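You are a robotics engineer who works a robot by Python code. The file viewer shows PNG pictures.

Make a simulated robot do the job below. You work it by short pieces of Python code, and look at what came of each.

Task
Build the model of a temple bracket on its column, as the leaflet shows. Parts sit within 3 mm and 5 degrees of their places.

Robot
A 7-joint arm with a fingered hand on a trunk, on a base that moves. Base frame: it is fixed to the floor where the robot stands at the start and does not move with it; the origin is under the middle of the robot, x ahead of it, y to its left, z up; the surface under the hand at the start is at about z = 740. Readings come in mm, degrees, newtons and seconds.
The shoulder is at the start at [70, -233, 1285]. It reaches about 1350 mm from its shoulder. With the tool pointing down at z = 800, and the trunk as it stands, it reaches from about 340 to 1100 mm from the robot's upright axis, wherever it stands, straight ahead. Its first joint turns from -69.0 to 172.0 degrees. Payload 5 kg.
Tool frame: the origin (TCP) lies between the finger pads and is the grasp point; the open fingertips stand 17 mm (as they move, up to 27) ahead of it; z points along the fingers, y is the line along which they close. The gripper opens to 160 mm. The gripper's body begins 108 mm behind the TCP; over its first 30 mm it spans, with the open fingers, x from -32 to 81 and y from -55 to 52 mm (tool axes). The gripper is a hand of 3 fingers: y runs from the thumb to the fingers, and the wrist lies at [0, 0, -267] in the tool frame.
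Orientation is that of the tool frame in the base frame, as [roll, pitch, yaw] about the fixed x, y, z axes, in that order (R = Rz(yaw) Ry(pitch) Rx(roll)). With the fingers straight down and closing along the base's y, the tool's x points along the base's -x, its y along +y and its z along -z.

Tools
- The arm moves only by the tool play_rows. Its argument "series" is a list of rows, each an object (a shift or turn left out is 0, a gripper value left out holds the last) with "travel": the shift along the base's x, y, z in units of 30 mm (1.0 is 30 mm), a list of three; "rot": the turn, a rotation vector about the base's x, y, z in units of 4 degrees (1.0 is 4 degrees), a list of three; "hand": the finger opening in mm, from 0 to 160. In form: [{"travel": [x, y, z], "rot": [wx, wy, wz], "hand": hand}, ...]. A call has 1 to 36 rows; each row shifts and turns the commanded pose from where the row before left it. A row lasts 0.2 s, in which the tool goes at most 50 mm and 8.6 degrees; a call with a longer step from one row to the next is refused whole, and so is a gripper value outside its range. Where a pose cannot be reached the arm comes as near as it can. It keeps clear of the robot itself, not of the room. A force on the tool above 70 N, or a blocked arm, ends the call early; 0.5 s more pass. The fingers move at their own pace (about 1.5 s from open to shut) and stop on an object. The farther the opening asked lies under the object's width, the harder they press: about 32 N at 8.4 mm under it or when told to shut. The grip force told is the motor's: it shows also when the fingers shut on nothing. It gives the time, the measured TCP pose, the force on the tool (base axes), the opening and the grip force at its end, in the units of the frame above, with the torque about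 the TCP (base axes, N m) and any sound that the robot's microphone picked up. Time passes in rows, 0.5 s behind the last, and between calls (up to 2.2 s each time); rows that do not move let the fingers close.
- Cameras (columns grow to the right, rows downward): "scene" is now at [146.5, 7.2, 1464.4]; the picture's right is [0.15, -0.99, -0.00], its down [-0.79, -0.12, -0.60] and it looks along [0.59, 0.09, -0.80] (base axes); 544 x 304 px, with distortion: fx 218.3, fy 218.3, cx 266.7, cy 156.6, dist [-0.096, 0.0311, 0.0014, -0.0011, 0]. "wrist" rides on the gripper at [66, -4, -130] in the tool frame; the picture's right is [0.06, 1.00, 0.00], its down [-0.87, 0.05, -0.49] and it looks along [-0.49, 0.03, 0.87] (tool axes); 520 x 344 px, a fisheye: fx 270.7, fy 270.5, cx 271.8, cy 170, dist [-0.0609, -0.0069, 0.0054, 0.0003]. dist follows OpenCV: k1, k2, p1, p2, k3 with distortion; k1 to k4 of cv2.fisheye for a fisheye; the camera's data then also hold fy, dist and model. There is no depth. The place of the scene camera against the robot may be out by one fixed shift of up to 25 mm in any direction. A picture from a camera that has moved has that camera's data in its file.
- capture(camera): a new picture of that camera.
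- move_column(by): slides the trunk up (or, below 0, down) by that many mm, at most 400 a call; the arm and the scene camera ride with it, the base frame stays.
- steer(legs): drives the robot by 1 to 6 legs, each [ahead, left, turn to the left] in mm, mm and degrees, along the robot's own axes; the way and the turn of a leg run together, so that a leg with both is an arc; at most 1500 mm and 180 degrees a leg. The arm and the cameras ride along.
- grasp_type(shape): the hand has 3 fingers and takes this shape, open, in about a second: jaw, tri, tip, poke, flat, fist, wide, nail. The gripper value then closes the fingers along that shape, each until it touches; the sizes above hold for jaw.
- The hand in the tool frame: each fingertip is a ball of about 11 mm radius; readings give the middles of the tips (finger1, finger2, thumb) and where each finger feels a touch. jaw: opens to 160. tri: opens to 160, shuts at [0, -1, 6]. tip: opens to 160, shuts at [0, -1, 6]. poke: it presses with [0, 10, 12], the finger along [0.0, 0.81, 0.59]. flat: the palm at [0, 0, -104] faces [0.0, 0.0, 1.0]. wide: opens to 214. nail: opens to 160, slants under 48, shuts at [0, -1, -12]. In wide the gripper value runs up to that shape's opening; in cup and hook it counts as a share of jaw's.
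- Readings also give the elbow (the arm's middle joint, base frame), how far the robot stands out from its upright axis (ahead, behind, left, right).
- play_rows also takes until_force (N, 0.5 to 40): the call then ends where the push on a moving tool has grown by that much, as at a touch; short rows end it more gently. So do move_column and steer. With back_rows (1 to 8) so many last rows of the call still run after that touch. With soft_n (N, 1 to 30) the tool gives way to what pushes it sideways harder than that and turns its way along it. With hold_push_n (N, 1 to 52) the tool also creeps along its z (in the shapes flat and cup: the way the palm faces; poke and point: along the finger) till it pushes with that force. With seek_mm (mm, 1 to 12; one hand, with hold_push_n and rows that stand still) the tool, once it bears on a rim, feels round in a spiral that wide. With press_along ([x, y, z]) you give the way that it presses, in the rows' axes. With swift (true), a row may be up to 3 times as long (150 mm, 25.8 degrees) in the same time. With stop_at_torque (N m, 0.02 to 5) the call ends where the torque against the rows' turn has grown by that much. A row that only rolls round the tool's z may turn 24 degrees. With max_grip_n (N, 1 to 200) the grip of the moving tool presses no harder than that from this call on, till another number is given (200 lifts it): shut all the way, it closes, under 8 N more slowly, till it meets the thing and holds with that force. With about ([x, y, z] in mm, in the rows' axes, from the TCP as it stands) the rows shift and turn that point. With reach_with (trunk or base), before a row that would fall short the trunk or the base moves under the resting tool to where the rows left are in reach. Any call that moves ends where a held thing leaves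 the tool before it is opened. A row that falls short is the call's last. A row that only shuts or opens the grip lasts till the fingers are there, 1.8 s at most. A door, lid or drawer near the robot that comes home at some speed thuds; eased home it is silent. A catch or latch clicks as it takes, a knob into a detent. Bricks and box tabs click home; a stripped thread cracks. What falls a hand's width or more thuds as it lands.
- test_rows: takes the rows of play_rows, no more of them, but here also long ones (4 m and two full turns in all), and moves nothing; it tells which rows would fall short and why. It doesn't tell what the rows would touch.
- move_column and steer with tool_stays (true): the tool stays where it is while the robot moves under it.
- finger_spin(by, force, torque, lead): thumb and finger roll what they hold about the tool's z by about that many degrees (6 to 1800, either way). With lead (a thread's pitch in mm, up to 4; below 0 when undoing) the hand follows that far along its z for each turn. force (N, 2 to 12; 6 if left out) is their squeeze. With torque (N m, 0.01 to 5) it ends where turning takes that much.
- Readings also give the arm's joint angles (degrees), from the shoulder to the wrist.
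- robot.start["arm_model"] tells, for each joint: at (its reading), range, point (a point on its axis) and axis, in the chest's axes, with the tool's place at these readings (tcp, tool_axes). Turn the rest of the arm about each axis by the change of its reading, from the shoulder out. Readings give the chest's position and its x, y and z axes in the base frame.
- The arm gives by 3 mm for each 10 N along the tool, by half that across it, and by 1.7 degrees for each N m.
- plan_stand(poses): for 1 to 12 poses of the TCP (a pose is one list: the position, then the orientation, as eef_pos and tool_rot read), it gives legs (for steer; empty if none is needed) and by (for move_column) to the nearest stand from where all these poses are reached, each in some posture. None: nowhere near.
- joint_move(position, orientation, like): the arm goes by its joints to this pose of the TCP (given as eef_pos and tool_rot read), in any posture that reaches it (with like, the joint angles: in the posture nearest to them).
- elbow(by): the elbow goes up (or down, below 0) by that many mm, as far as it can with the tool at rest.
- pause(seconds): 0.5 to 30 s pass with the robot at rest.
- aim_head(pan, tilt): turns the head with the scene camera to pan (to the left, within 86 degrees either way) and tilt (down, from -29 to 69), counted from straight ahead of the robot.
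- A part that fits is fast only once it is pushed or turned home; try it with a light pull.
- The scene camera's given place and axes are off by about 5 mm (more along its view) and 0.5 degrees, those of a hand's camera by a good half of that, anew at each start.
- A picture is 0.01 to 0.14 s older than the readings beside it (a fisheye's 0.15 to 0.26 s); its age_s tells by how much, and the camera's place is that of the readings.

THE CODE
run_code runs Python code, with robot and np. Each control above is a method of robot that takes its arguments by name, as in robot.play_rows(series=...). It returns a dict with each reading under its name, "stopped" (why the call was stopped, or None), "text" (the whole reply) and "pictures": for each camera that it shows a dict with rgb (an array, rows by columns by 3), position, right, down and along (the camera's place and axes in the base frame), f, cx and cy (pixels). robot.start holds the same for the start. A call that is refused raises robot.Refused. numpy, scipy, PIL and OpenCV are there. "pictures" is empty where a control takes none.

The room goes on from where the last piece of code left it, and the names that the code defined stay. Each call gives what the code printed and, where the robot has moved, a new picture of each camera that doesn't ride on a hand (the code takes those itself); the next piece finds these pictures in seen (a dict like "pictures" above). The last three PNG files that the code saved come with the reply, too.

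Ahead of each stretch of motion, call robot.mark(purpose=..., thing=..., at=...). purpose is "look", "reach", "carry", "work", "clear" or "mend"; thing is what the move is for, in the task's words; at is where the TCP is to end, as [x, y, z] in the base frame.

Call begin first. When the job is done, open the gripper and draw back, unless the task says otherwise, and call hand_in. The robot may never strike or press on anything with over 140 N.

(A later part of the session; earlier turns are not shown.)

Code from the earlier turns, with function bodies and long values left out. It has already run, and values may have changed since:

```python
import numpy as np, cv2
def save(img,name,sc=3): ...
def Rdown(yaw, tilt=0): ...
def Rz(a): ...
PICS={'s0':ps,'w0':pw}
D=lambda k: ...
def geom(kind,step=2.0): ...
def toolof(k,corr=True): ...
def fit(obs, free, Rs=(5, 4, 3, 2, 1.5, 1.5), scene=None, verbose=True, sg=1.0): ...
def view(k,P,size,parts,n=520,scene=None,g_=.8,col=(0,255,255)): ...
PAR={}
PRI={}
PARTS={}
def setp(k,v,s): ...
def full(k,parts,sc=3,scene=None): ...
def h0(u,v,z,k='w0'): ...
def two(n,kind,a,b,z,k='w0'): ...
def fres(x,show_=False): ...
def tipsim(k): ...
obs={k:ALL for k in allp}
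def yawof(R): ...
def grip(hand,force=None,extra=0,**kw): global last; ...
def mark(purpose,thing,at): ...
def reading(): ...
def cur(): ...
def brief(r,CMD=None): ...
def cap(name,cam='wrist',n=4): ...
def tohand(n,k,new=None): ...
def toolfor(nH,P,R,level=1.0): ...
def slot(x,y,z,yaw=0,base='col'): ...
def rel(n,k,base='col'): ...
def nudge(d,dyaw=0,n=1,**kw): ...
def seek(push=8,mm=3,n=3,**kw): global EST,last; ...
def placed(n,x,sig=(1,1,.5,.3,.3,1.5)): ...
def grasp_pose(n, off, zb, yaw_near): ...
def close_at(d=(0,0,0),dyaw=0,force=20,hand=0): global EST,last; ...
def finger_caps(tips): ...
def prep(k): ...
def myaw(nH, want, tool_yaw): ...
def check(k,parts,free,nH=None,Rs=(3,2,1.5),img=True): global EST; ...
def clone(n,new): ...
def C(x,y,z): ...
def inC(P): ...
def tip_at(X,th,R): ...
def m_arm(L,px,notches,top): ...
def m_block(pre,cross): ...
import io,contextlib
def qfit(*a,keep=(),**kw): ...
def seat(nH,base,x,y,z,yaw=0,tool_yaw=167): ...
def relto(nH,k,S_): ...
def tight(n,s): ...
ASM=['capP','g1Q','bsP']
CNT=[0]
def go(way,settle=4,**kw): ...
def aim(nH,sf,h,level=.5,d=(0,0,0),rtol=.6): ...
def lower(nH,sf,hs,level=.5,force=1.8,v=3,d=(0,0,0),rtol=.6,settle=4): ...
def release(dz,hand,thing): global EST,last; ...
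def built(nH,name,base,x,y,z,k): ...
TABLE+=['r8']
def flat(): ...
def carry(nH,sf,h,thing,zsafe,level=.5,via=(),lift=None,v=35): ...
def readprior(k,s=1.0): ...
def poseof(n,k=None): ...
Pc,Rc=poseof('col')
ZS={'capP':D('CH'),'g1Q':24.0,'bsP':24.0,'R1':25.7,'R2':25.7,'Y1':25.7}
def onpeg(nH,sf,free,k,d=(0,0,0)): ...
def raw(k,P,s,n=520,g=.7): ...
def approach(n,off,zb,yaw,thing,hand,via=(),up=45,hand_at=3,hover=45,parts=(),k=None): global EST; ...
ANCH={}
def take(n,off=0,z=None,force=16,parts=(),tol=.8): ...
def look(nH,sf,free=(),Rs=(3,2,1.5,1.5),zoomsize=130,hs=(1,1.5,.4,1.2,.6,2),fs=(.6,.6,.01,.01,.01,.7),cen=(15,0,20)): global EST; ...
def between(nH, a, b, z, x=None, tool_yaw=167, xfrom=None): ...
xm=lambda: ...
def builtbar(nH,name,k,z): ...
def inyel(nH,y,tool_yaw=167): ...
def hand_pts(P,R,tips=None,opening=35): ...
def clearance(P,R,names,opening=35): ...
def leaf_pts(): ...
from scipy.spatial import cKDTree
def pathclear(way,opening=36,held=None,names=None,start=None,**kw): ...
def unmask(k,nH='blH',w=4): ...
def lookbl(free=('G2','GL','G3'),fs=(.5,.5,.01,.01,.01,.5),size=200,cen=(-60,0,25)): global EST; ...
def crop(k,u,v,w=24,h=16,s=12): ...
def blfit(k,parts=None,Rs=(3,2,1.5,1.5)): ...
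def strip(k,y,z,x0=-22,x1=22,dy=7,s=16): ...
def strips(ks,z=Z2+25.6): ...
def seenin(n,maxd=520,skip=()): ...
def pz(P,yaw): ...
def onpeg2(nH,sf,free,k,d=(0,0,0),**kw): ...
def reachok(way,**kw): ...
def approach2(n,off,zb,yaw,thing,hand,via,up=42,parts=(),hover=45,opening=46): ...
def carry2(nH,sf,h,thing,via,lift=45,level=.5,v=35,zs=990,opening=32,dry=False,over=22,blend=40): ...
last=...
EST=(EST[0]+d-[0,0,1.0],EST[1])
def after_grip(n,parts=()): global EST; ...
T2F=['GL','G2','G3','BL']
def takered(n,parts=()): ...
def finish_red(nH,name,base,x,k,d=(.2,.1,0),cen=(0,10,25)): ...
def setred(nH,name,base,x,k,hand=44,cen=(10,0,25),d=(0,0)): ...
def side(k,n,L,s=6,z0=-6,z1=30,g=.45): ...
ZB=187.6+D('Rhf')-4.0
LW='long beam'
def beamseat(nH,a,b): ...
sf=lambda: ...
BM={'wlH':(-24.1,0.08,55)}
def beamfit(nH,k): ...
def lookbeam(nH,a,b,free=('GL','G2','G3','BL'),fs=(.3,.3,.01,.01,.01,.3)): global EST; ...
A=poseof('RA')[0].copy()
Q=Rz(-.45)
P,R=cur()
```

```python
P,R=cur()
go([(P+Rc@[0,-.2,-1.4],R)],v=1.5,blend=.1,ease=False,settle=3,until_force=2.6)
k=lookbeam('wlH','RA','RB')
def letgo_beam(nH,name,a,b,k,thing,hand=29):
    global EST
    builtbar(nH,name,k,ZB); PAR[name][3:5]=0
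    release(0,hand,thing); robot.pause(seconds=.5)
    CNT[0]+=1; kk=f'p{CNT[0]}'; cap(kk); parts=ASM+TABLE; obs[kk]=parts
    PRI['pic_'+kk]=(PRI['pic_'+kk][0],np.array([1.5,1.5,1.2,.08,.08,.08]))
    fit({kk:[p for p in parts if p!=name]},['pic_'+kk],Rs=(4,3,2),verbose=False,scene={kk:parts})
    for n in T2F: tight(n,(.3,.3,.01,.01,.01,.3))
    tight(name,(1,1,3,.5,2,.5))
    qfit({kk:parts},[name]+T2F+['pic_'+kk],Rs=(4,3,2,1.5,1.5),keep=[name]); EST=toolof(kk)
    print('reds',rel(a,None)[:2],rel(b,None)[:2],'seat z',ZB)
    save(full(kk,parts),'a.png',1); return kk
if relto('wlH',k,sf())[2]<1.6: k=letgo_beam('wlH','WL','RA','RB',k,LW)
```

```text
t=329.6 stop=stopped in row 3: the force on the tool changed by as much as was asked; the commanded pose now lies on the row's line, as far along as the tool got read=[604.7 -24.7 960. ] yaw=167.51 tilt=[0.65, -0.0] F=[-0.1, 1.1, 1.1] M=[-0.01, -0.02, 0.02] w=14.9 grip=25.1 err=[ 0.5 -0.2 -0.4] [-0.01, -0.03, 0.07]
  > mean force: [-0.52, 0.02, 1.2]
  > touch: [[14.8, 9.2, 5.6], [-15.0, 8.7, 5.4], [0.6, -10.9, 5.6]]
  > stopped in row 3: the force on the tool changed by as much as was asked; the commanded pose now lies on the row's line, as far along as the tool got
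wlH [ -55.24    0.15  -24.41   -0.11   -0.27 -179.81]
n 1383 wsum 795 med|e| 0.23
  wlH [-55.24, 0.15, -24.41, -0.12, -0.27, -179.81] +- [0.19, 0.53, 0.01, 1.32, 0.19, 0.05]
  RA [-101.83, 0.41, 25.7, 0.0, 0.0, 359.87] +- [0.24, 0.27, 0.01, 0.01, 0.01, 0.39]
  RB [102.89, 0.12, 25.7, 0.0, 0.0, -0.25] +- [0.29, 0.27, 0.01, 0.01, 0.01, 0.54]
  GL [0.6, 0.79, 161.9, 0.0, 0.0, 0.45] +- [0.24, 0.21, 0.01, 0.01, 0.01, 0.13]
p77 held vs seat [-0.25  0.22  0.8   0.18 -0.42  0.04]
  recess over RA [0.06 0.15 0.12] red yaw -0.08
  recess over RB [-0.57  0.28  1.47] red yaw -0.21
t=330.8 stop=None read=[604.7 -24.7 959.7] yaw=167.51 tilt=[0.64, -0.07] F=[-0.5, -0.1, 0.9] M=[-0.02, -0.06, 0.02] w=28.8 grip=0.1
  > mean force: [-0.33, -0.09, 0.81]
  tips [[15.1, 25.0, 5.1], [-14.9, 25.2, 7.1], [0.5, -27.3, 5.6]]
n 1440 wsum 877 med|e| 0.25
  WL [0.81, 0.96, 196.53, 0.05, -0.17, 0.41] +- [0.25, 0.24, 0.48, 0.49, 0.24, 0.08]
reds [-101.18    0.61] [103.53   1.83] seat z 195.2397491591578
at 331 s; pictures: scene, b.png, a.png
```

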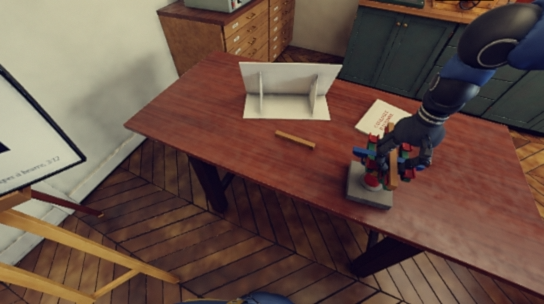

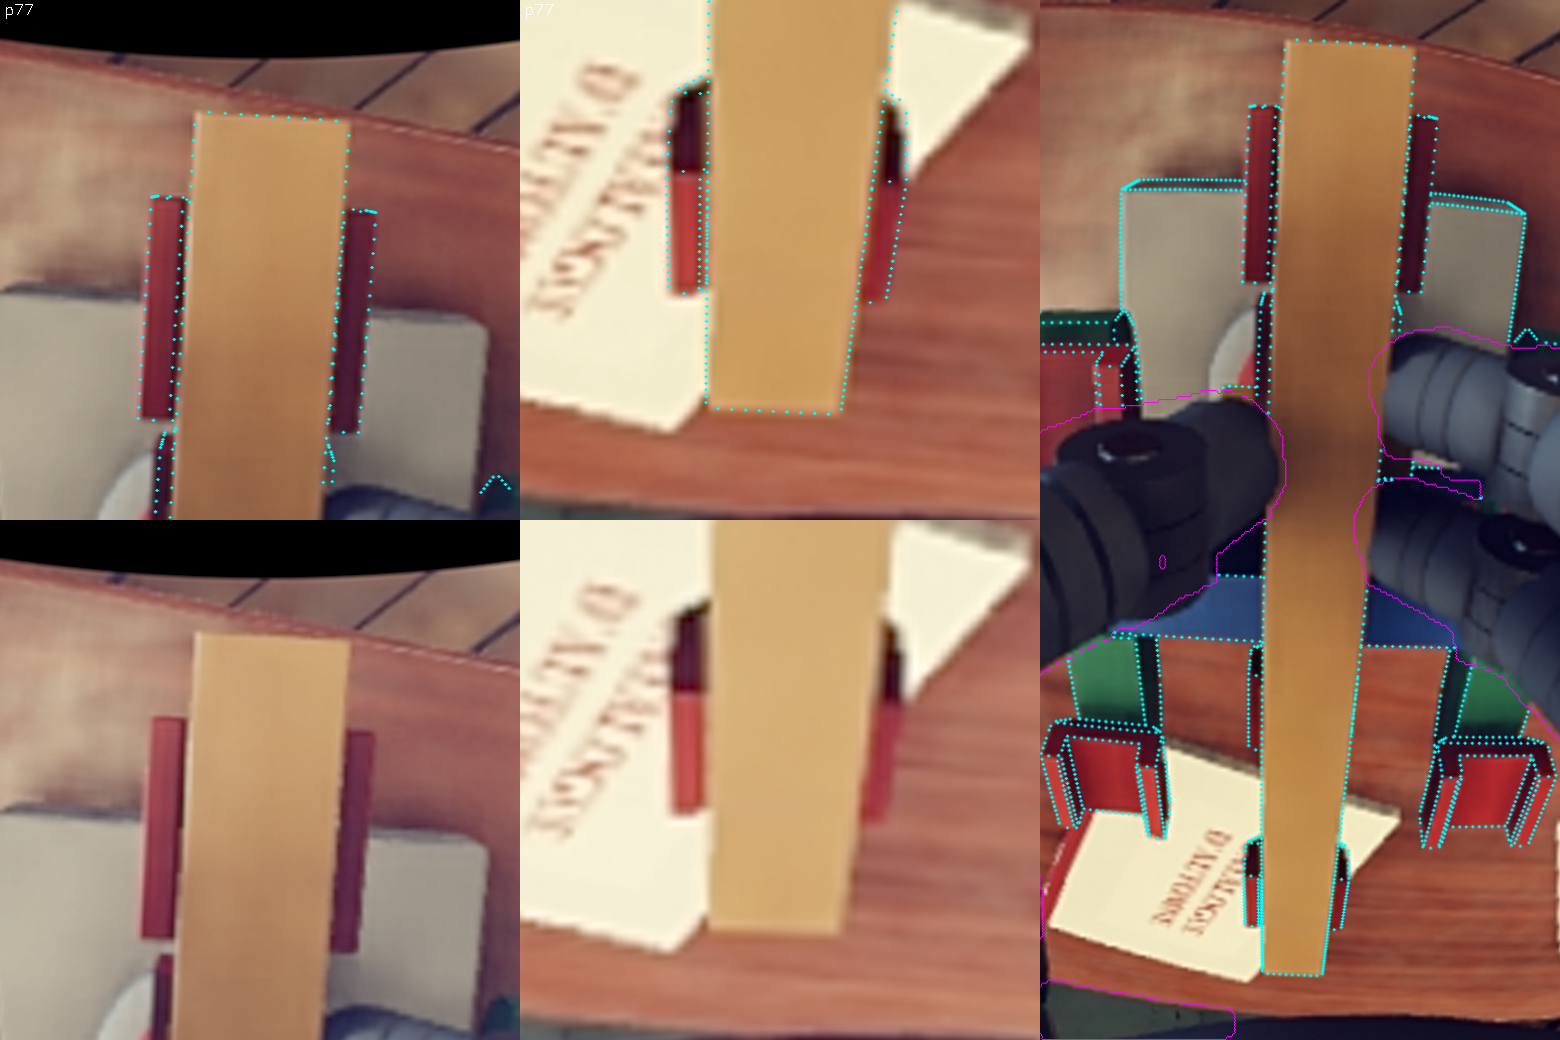

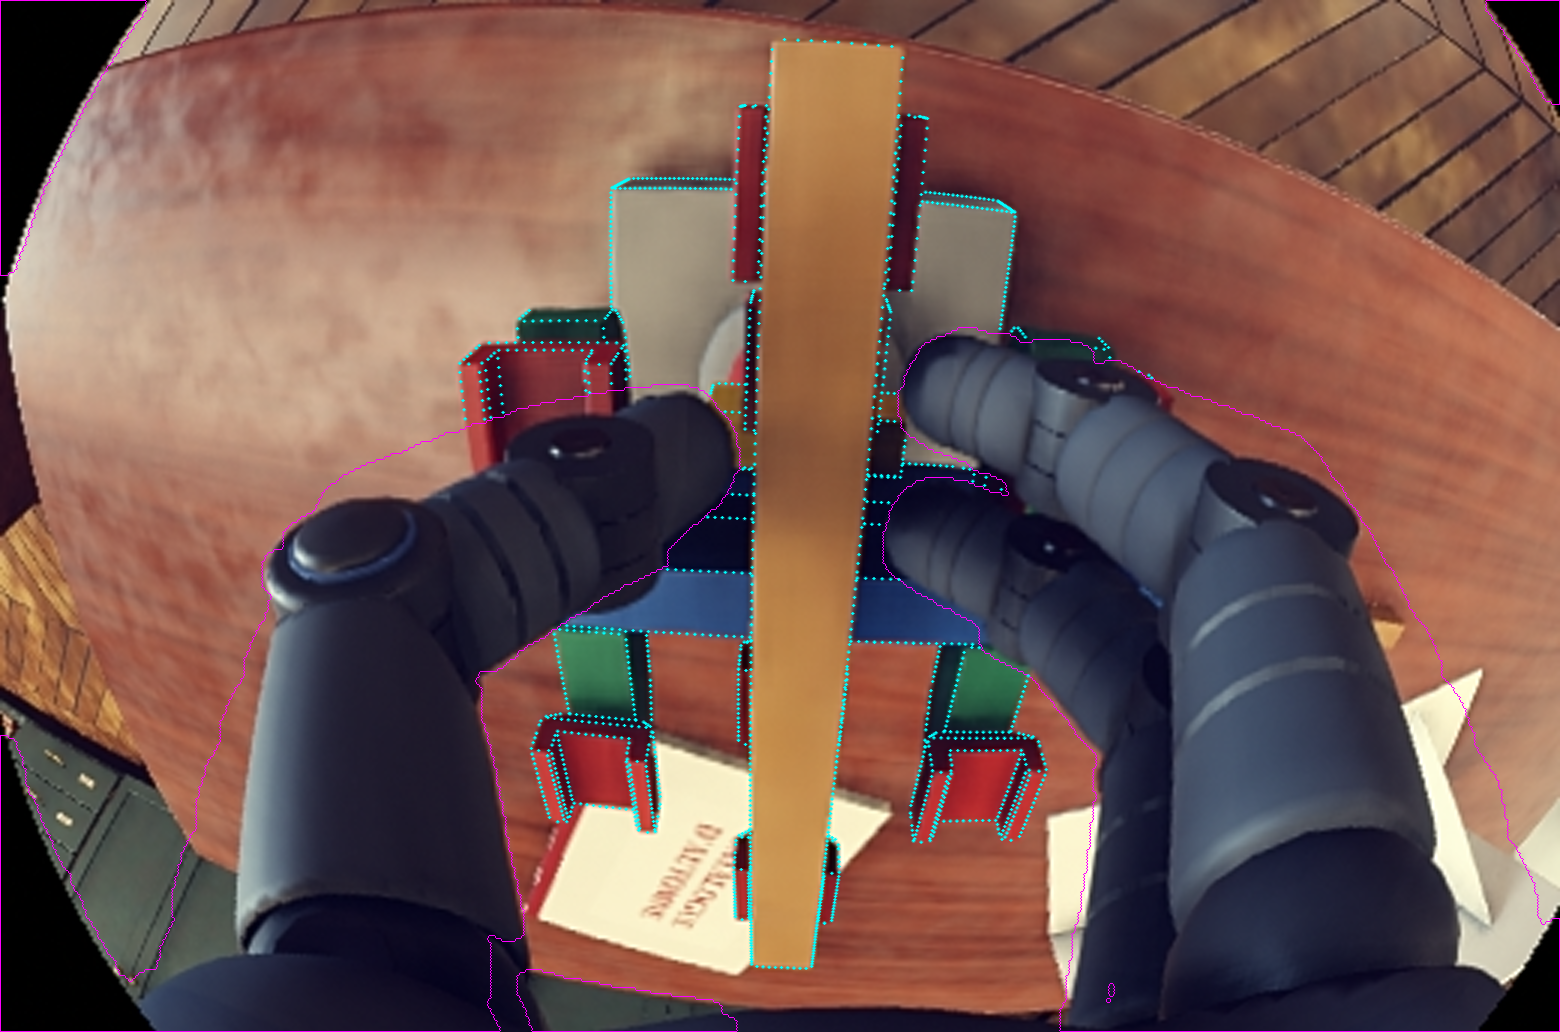

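```python
ZB=196.4; ZS['WL']=ZB; flat(); T2F=['GL','G2','G3','BL','WL']
def handclear(P,R,tips,names):
    H=hand_pts(P,R,tips=tips); X=np.array([h[0] for h in H]); r=np.array([h[1] for h in H]); res={}
    for n in names:
        Pn,Rn=poseof(n); Y=geom(PARTS[n]['kind'],1.0)['X']@Rn.T+Pn
        res[n]=round(float((cKDTree(Y).query(X)[0]-r).min()),1)
    return dict(sorted(res.items(),key=lambda a:a[1])[:3])
for a,b in (('RD','RC'),('RE','RF')):
    m=(poseof(a)[0]+poseof(b)[0])/2; R=Rdown(yawof(Rc)+180.4)
    for zt in (24.5,25.7):
        P=np.r_[m[:2],D('tz')+ZB+zt]+12*R[:,0]
        print(a,zt,'shut',handclear(P,R,[[15,17.5,6],[-15,17.5,6],[0,-19,4]],ASM),'open',handclear(P,R,[[15,23,6],[-15,23,6],[0,-25,5]],ASM))
# what the same model gave where the greens were let go without touching
for kk,n in (('p25','GL'),('p29','GL')):
    print(kk,PICS[kk]['tips'],handclear(*toolof(kk),PICS[kk]['tips'],[n]))
```

```text
RD 24.5 shut {'WL': 0.9, 'RD': 3.5, 'BL': 18.0} open {'WL': -2.1, 'RD': 5.3, 'BL': 17.0}
RD 25.7 shut {'WL': 1.9, 'RD': 4.3, 'BL': 19.2} open {'WL': -1.1, 'RD': 5.9, 'BL': 18.2}
RE 24.5 shut {'WL': 0.8, 'RE': 3.6, 'BL': 18.0} open {'WL': -3.5, 'RE': 5.1, 'BL': 17.0}
RE 25.7 shut {'WL': 1.8, 'RE': 4.3, 'BL': 19.2} open {'WL': -2.6, 'RE': 5.7, 'BL': 18.2}
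p25 [[14.8, 23.6, 6.5], [-15.4, 23.9, 6.2], [-0.1, -25.6, 5.9]] {'GL': -2.3}
p29 [[15.1, 24.4, 6.7], [-15.7, 23.9, 5.9], [0.5, -25.0, 4.1]] {'GL': -2.4}
at 331 s; pictures: none, as the robot has not moved
```

```python
SB='short beam'
s=seenin('ws2',520); ks=[b for a,b in s[:6]]; print(s[:6]); tight('ws2',[3,3,.01,.01,.01,2]); qfit({kk:['ws2'] for kk in ks},['ws2'],Rs=(3,2,1.5),keep=['ws2'])
approach2('ws2',-12,19.4,161,SB,34,via=[((740,-200,1003),Rdown(164)),((840,-322,880),Rdown(161))],parts=[],opening=29,up=48)
```

```text
[(164, 'y2b'), (175, 'y2c'), (195, 'y2a'), (284, 'g2b'), (285, 'g2a'), (454, 'g1g')]
n 1265 wsum 735 med|e| 0.15
  ws2 [861.28, -337.54, 0.0, 0.0, 0.0, -19.03] +- [0.14, 0.06, 0.01, 0.01, 0.01, 0.05]
   WL (3.4, [604.0, -24.0, 964.0])
   ws2 (4.0, [850.0, -334.0, 770.0])
   RD (5.7, [604.0, -24.0, 964.0])
   RE (5.8, [604.0, -24.0, 964.0])
   RA (11.4, [604.0, -24.0, 964.0])
   GL (23.0, [604.0, -24.0, 964.0])
   G2 (23.7, [604.0, -24.0, 964.0])
grasp [ 849.93 -333.63  765.66] 160.97478440943712
t=335.4 stop=None read=[ 851.4 -335.   764. ] yaw=160.93 tilt=[-0.35, 0.06] F=[-1.0, 0.1, -0.2] M=[-0.01, 0.01, -0.03] w=33.6 grip=0.1 err=[ 1.5 -1.3 -1.7] [0.06, 0.35, -0.04]
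  > mean force: [0.13, -0.1, -0.28]
n 196 wsum 193 med|e| 0.17
  ws2 [861.13, -336.57, 0.0, 0.0, 0.0, -18.91] +- [1.36, 1.35, 0.01, 0.01, 0.01, 0.1]
  pic_ws2a [-0.72, -0.19, 0.16, -0.06, -0.01, -0.03] +- [1.34, 1.34, 0.35, 0.08, 0.08, 0.08]
in hand [ -10.88   -1.44  -23.42   -0.05    0.37 -179.84]
[97.1, 52.2, -123.8, 73.5, -64.0, 11.7, 39.2]
at 335 s; pictures: scene, a.png
```

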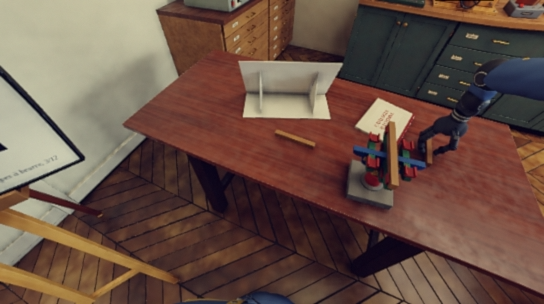

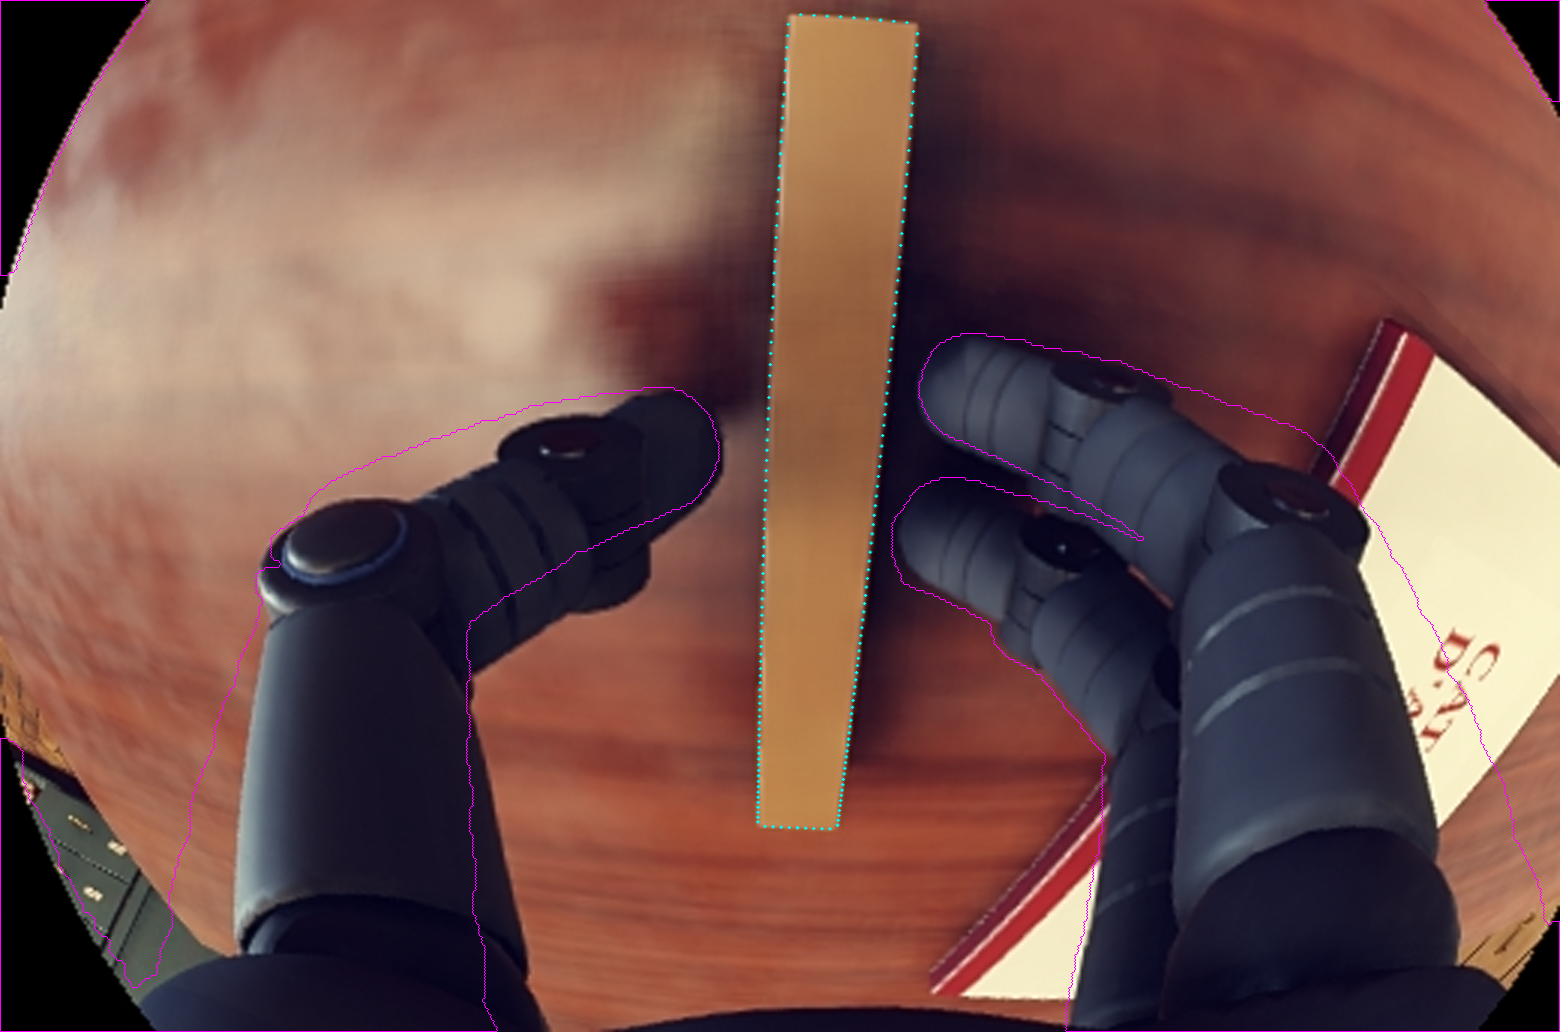

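```python
take('ws2',off=-12,z=-24.9,force=20)
TABLE.remove('ws2')
x=PAR['ws2H']; BM['ws2H']=(.5*(x[2]+ANCH['ws2H'][0]),.5*(x[4]+ANCH['ws2H'][2]),-x[0]); print(BM['ws2H'])
sf=lambda: beamseat('ws2H','RD','RC')
print(inC(sf()[0]),yawof(sf()[1]))
save(full('ws2b',['ws2H']),'a.png',1)
viaS=[((735,-215,1000),Rdown(165))]
_=carry2('ws2H',sf,15,SB,viaS,zs=1003,level=1,opening=16,dry=True,lift=55)
```

```text
t=337.0 stop=None read=[ 849.6 -331.9  765.7] yaw=160.90 tilt=[-0.28, 0.05] F=[0.3, 0.4, -0.4] M=[-0.04, -0.02, 0.01] w=16.1 grip=20.0
  > touch: [[15.4, 8.9, 5.9], [-13.9, 8.8, 6.6], [-0.1, -10.9, 3.8]]
  tips [[14.5, 16.5, 6.0], [-15.5, 16.9, 5.8], [-0.1, -19.8, 4.2]]
n 170 wsum 167 med|e| 0.18
  ws2H [-12.31, 0.93, -24.09, -0.32, 0.7, -180.48] +- [0.18, 0.55, 0.39, 1.38, 0.31, 0.06]
bottom over table 0.81
anchor [-24.58  -0.05   0.37]
(np.float64(-24.33457678047688), np.float64(0.5341771676900904), np.float64(12.31243640005634))
[  1.72 -53.43 196.4 ] 347.72071811294995
hover [635.49 -86.67 976.29] 168.20029256108361
   RC* (4.3, [635.0, -87.0, 976.0])
   RD* (4.3, [635.0, -87.0, 976.0])
   WL (11.3, [635.0, -87.0, 976.0])
   RD (15.5, [635.0, -87.0, 976.0])
   G2* (18.4, [635.0, -87.0, 976.0])
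   BL* (24.0, [635.0, -87.0, 976.0])
   RB* (28.9, [635.0, -87.0, 976.0])
at 337 s; pictures: scene, a.png
```

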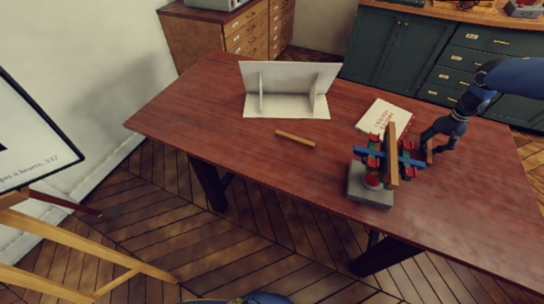

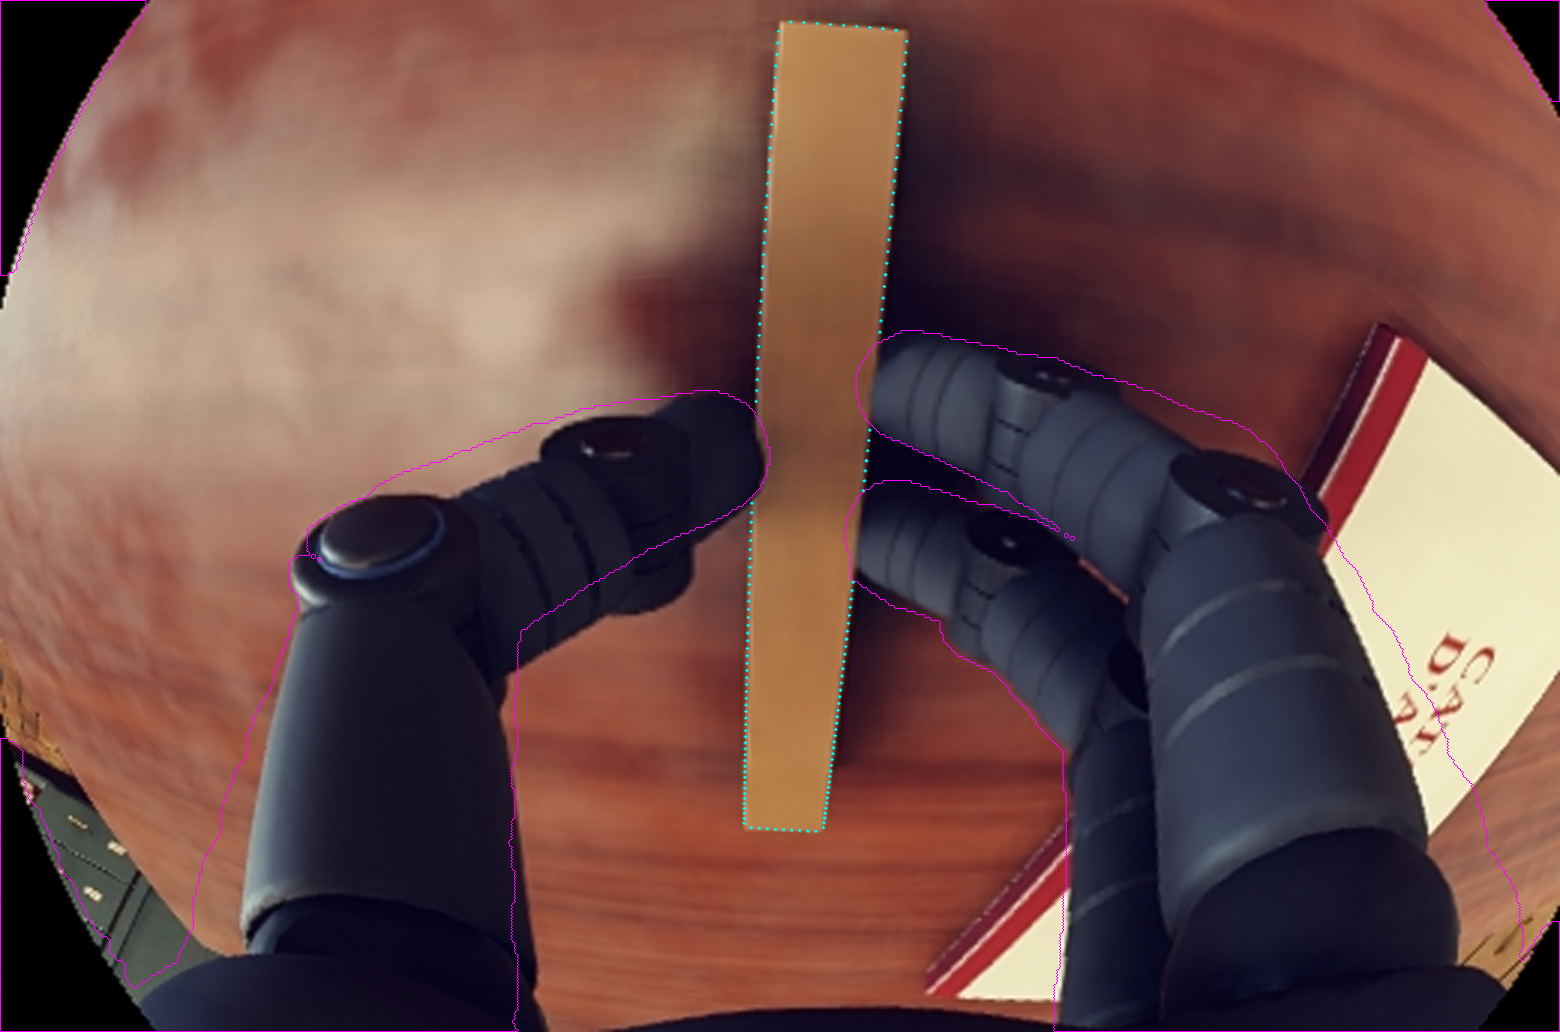

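```python
def calib(nH,k):
    pt=ANCH[nH][2]; res=[]
    for z0 in (-25.2,-24.4,-23.6):
        BM[nH]=(z0,pt,-PAR[nH][0]); 
        with contextlib.redirect_stdout(io.StringIO()): beamfit(nH,k)
        res.append((PAR[nH][4],z0))
    res=np.array(res); z0=np.polyval(np.polyfit(res[:,0],res[:,1],1),pt); print(np.round(res,2).tolist(),'z0',round(z0,2))
    BM[nH]=(z0,pt,-PAR[nH][0]); beamfit(nH,k)
calib('ws2H','ws2b')
carry2('ws2H',sf,15,SB,viaS,zs=1003,level=1,opening=16,lift=55,v=32)
k=lookbeam('ws2H','RD','RC',free=T2F)
```

```text
[[1.47, -25.2], [1.01, -24.4], [0.57, -23.6]] z0 -23.24
ws2H [ -12.28    1.25  -23.24    0.38    0.37 -180.46]
hover [635.39 -86.61 975.39] 168.18670991100277
   RC* (4.3, [635.0, -87.0, 975.0])
   RD* (4.3, [635.0, -87.0, 975.0])
   WL (11.0, [635.0, -87.0, 975.0])
   RD (14.8, [635.0, -87.0, 975.0])
   G2* (18.4, [635.0, -87.0, 975.0])
   BL* (24.0, [635.0, -87.0, 975.0])
   RB* (28.9, [635.0, -87.0, 975.0])
t=341.4 stop=None read=[635.3 -88.  976.5] yaw=167.93 tilt=[0.03, 0.33] F=[0.1, -0.7, -0.8] M=[-0.02, 0.0, 0.03] w=16.5 grip=20.2 err=[-0.1 -1.4  1.1] [-0.12, -0.31, -0.26]
  > mean force: [0.08, 0.11, -0.78]
  > touch: [[15.2, 8.5, 5.3], [-14.6, 8.8, 6.1], [0.3, -11.0, 3.5]]
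[122.4, 58.8, -123.8, 125.7, -76.0, 10.0, 72.7]
ws2H [ -12.11    0.87  -23.4     0.42   -0.35 -180.3 ]
n 1618 wsum 999 med|e| 0.21
  ws2H [-12.1, 0.86, -23.4, 0.41, -0.35, -180.3] +- [0.17, 0.52, 0.01, 1.3, 0.26, 0.07]
  RD [-53.46, 0.25, 25.7, 0.0, 0.0, 180.11] +- [0.25, 0.25, 0.01, 0.01, 0.01, 0.46]
  RC [54.25, 0.16, 25.7, 0.0, 0.0, 359.56] +- [0.26, 0.25, 0.01, 0.01, 0.01, 0.47]
  G2 [1.23, -53.3, 161.9, 0.0, 0.0, 0.46] +- [0.23, 0.2, 0.01, 0.01, 0.01, 0.19]
p79 held vs seat [-0.26 -0.33 17.14  0.05  0.37 -0.08]
  recess over RD [-0.45 -0.26 17.48] red yaw 0.23
  recess over RC [-0.07 -0.4  16.79] red yaw -0.32
at 341 s; pictures: scene, b.png
```

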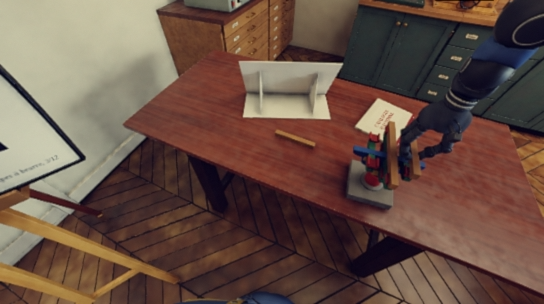

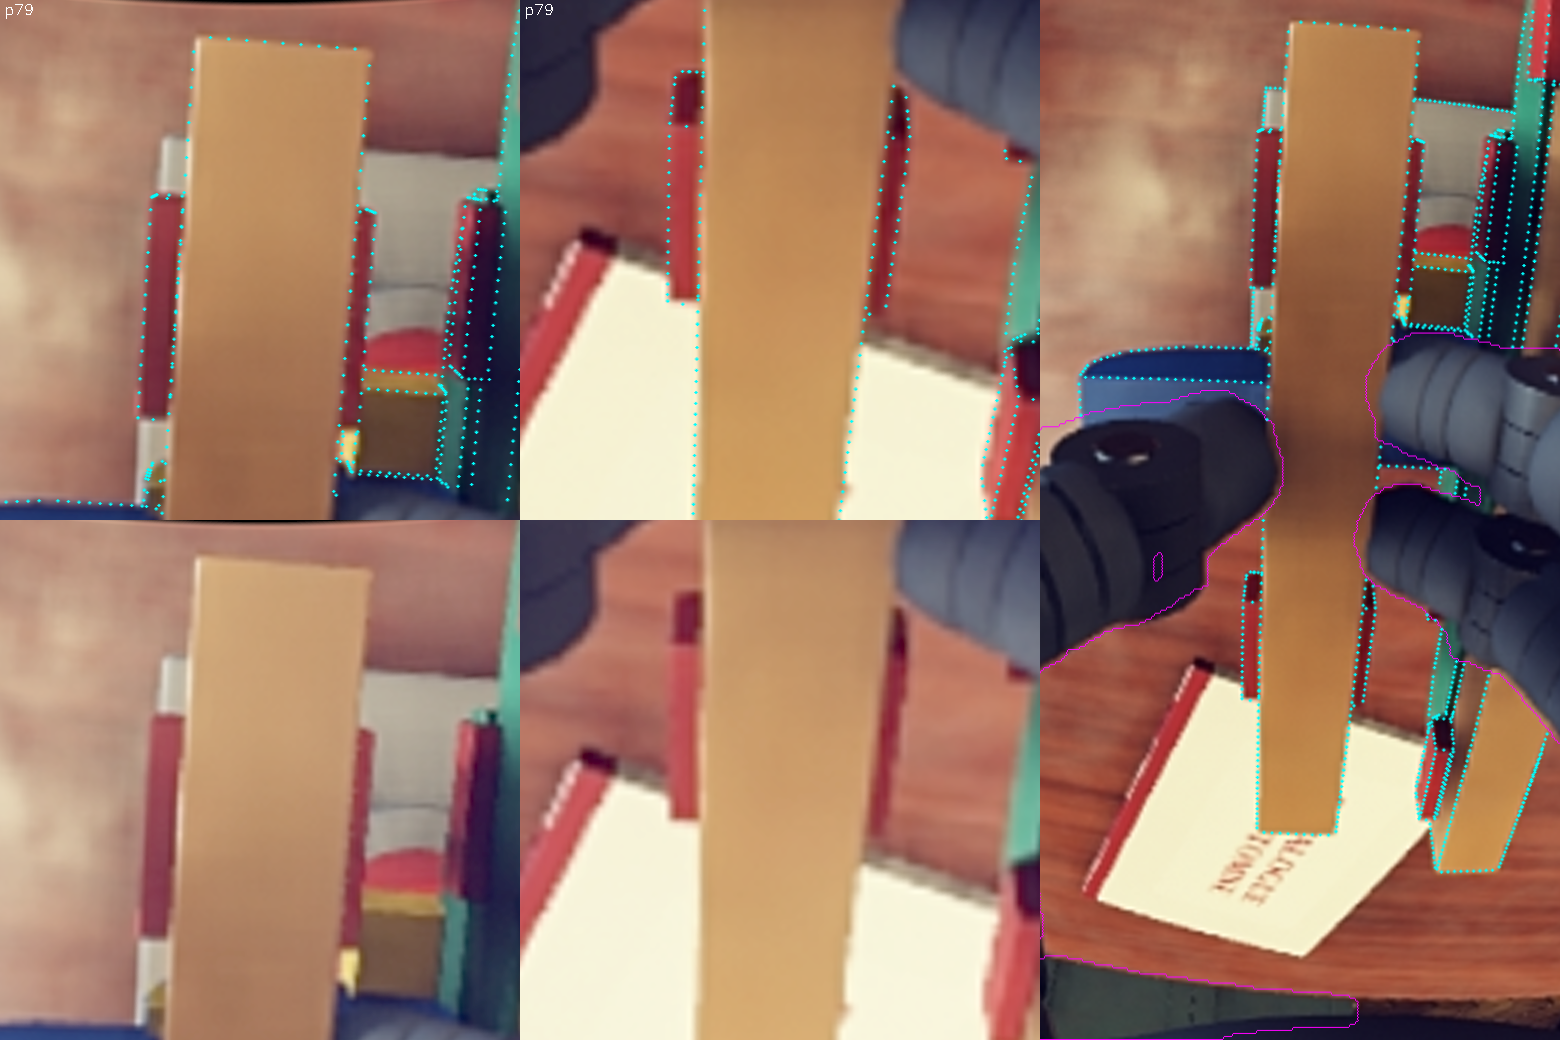

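```python
lower('ws2H',sf,[12.5,5.2],level=1,v=2.4,rtol=.6,force=2.0)
if last['stopped']: print(robot.pause(seconds=.5)['mean force'])
k=lookbeam('ws2H','RD','RC',free=T2F)
print(handclear(*EST,last['fingertips'],ASM))
```

```text
t=343.4 stop=None read=[634.3 -87.5 964.5] yaw=167.97 tilt=[0.02, 0.34] F=[0.3, 0.8, -1.0] M=[0.01, -0.02, 0.0] w=16.5 grip=20.0 err=[-1.  -0.9 -1.2] [-0.03, 0.04, 0.07]
  > mean force: [0.15, -0.25, -0.66]
  > touch: [[14.9, 9.2, 6.1], [-15.3, 9.6, 5.4], [0.1, -10.5, 3.8]]
ws2H [ -12.07    0.77  -23.42    0.25   -0.45 -180.27]
n 1541 wsum 985 med|e| 0.19
  ws2H [-12.07, 0.76, -23.42, 0.24, -0.45, -180.27] +- [0.17, 0.52, 0.01, 1.31, 0.26, 0.06]
  RD [-53.51, 0.24, 25.7, 0.0, 0.0, 179.98] +- [0.24, 0.24, 0.01, 0.01, 0.01, 0.44]
  RC [54.32, 0.15, 25.7, 0.0, 0.0, 359.6] +- [0.25, 0.25, 0.01, 0.01, 0.01, 0.46]
  G2 [1.25, -53.32, 161.9, 0.0, 0.0, 0.45] +- [0.23, 0.2, 0.01, 0.01, 0.01, 0.19]
p80 held vs seat [-0.5  -0.04  4.74  0.23  0.45 -0.04]
  recess over RD [-0.64 -0.01  5.2 ] red yaw 0.07
  recess over RC [-0.37 -0.08  4.28] red yaw -0.31
{'WL': 4.2, 'RD': 5.8, 'BL': 21.3}
at 343 s; pictures: scene, b.png
```

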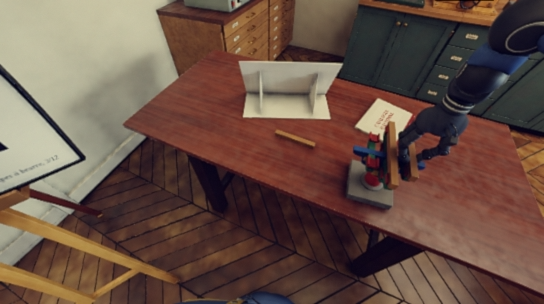

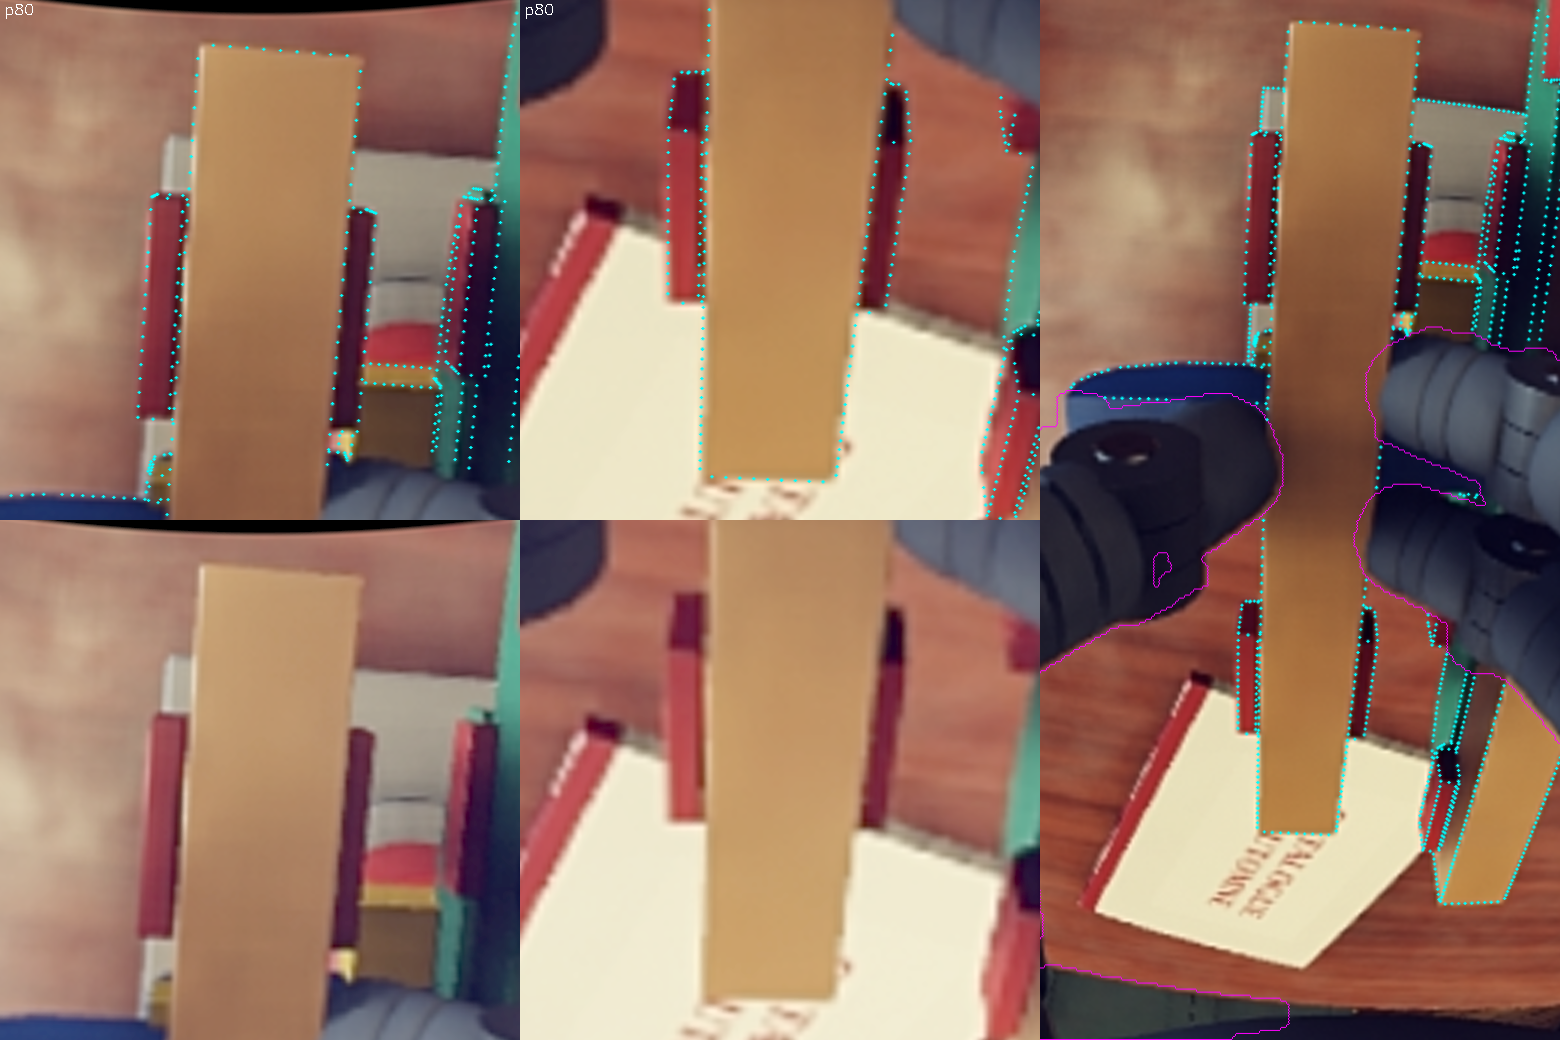

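```python
P,R=cur()
go([(P+Rc@[.5,0,-.6],R),(P+Rc@[.5,0,-3.7],R)],v=1.2,blend=.1,ease=False,settle=4,until_force=2.4)
if last['stopped']: print(robot.pause(seconds=.5)['mean force'])
k=lookbeam('ws2H','RD','RC',free=T2F,fs=(.3,.3,.3,.3,.5,.3)); print([np.round(PAR[n][2:5],2).tolist() for n in T2F]); flat()
print(handclear(*EST,last['fingertips'],ASM))
```

```text
t=345.2 stop=None read=[635.4 -87.2 961.1] yaw=167.91 tilt=[-0.01, 0.34] F=[0.1, 0.6, -0.5] M=[0.03, 0.03, 0.01] w=16.6 grip=20.0 err=[ 0.1 -0.5 -0.4] [-0.03, 0.05, 0.02]
  > mean force: [-0.35, 0.29, -0.39]
  > touch: [[14.8, 9.0, 6.2], [-15.1, 8.7, 6.3], [0.7, -11.4, 3.5]]
ws2H [ -12.15    0.65  -23.36   -0.11   -0.18 -180.26]
n 1592 wsum 982 med|e| 0.18
  ws2H [-12.16, 0.65, -23.36, -0.11, -0.18, -180.26] +- [0.17, 0.53, 0.01, 1.33, 0.28, 0.06]
  RD [-53.53, 0.33, 25.7, 0.0, 0.0, 179.87] +- [0.26, 0.25, 0.01, 0.01, 0.01, 0.42]
  RC [54.46, 0.1, 25.7, 0.0, 0.0, 359.78] +- [0.27, 0.25, 0.01, 0.01, 0.01, 0.46]
  G2 [1.38, -53.27, 161.93, -0.04, -0.04, 0.33] +- [0.24, 0.23, 0.27, 0.26, 0.33, 0.19]
p81 held vs seat [0.03 0.55 0.78 0.5  0.13 0.12]
  recess over RD [-0.02  0.44  1.  ] red yaw -0.14
  recess over RC [0.08 0.67 0.5 ] red yaw -0.22
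[[161.94, -0.19, 0.07], [161.93, -0.04, -0.04], [161.91, -0.05, 0.13], [161.89, 0.02, -0.02], [196.46, 0.16, -0.15]]
{'WL': 0.6, 'RD': 3.7, 'BL': 17.3}
at 345 s; pictures: scene, b.png
```

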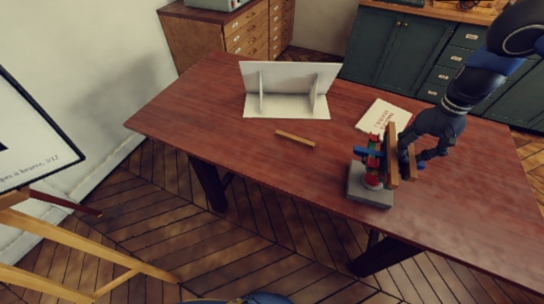

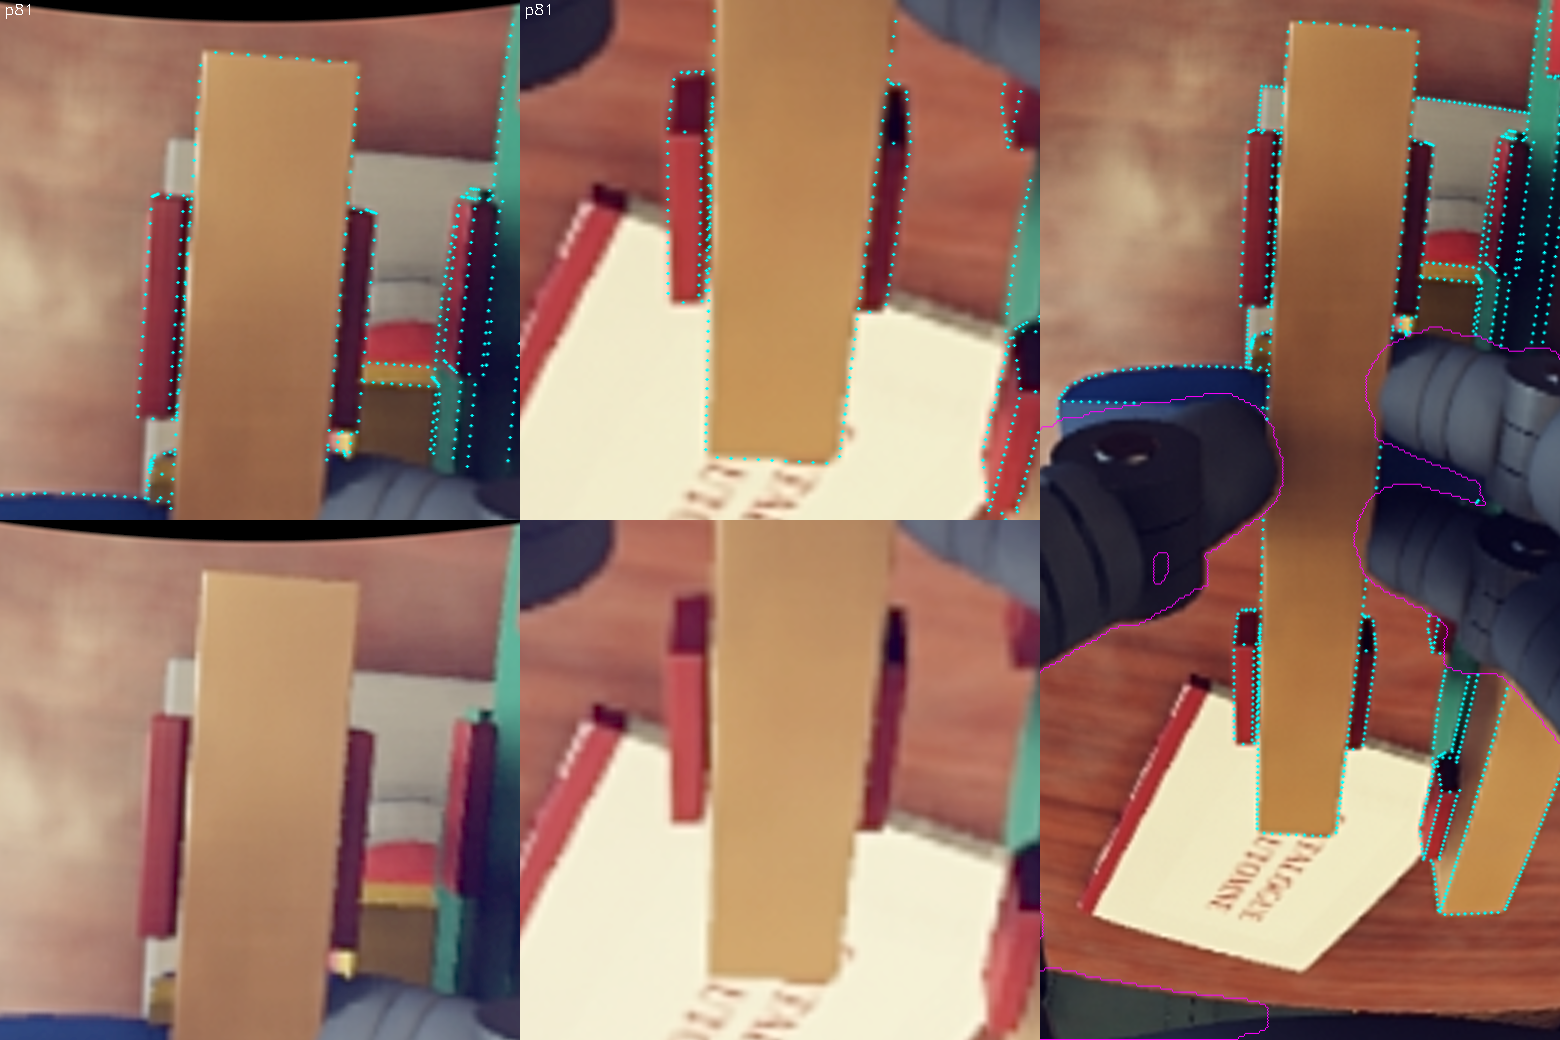

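```python
def letgo_short(nH,name,a,b,k,sgn):
    global EST,last
    builtbar(nH,name,k,ZB); PAR[name][3:5]=0
    d=Rc@[0,sgn*1.2,.6]; mark('clear',SB,EST[0]+[0,0,48])
    last=robot.play_rows(series=[{'travel':[float(v)/30 for v in d]},{'hand':24.5},{}]); brief(last); EST=(EST[0]+d,EST[1]); print(last['fingertips'])
    CNT[0]+=1; kk=f'p{CNT[0]}'; cap(kk); parts=ASM+TABLE; obs[kk]=parts
    PRI['pic_'+kk]=(PRI['pic_'+kk][0],np.array([1.5,1.5,1.2,.08,.08,.08]))
    fit({kk:[p for p in parts if p!=name]},['pic_'+kk],Rs=(4,3,2),verbose=False,scene={kk:parts})
    for n in T2F: tight(n,(.3,.3,.01,.01,.01,.3))
    tight(name,(1,1,3,.5,2,.5))
    qfit({kk:parts},[name]+T2F+['pic_'+kk],Rs=(4,3,2,1.5,1.5),keep=[name]+T2F); EST=toolof(kk)
    print('reds',rel(a,None)[:2],rel(b,None)[:2],'seat z',ZB, handclear(*EST,last['fingertips'],ASM))
    save(full(kk,parts),'a.png',1); return kk
k=letgo_short('ws2H','W2','RD','RC',k,-1)
```

```text
t=346.8 stop=None read=[636.1 -88.1 961.8] yaw=168.40 tilt=[0.02, 0.51] F=[-0.3, 0.6, -0.1] M=[-0.01, -0.01, -0.02] w=23.7 grip=0.0
  > mean force: [-0.21, 0.21, -0.23]
[[14.3, 22.9, 6.3], [-14.7, 22.5, 7.2], [0.0, -23.1, 5.3]]
n 1583 wsum 1024 med|e| 0.21
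  W2 [1.54, -53.59, 196.26, 0.09, -0.33, 0.51] +- [0.23, 0.24, 0.56, 0.49, 0.44, 0.08]
  GL [0.75, 1.41, 161.9, 0.0, 0.0, 0.15] +- [0.25, 0.13, 0.01, 0.01, 0.01, 0.08]
  G2 [1.17, -53.46, 161.9, 0.0, 0.0, 0.52] +- [0.21, 0.13, 0.01, 0.01, 0.01, 0.1]
  G3 [0.06, 55.35, 161.9, 0.0, 0.0, 178.59] +- [0.16, 0.19, 0.01, 0.01, 0.01, 0.2]
  BL [0.62, 0.94, 161.9, 0.0, 0.0, 90.42] +- [0.17, 0.25, 0.01, 0.01, 0.01, 0.11]
  WL [1.08, 1.19, 196.4, 0.0, 0.0, 0.1] +- [0.28, 0.13, 0.01, 0.01, 0.01, 0.08]
reds [-52.36 -53.61] [ 55.63 -52.87] seat z 196.4 {'WL': -2.3, 'W2': 1.8, 'RD': 5.8}
at 347 s; pictures: scene, a.png
```

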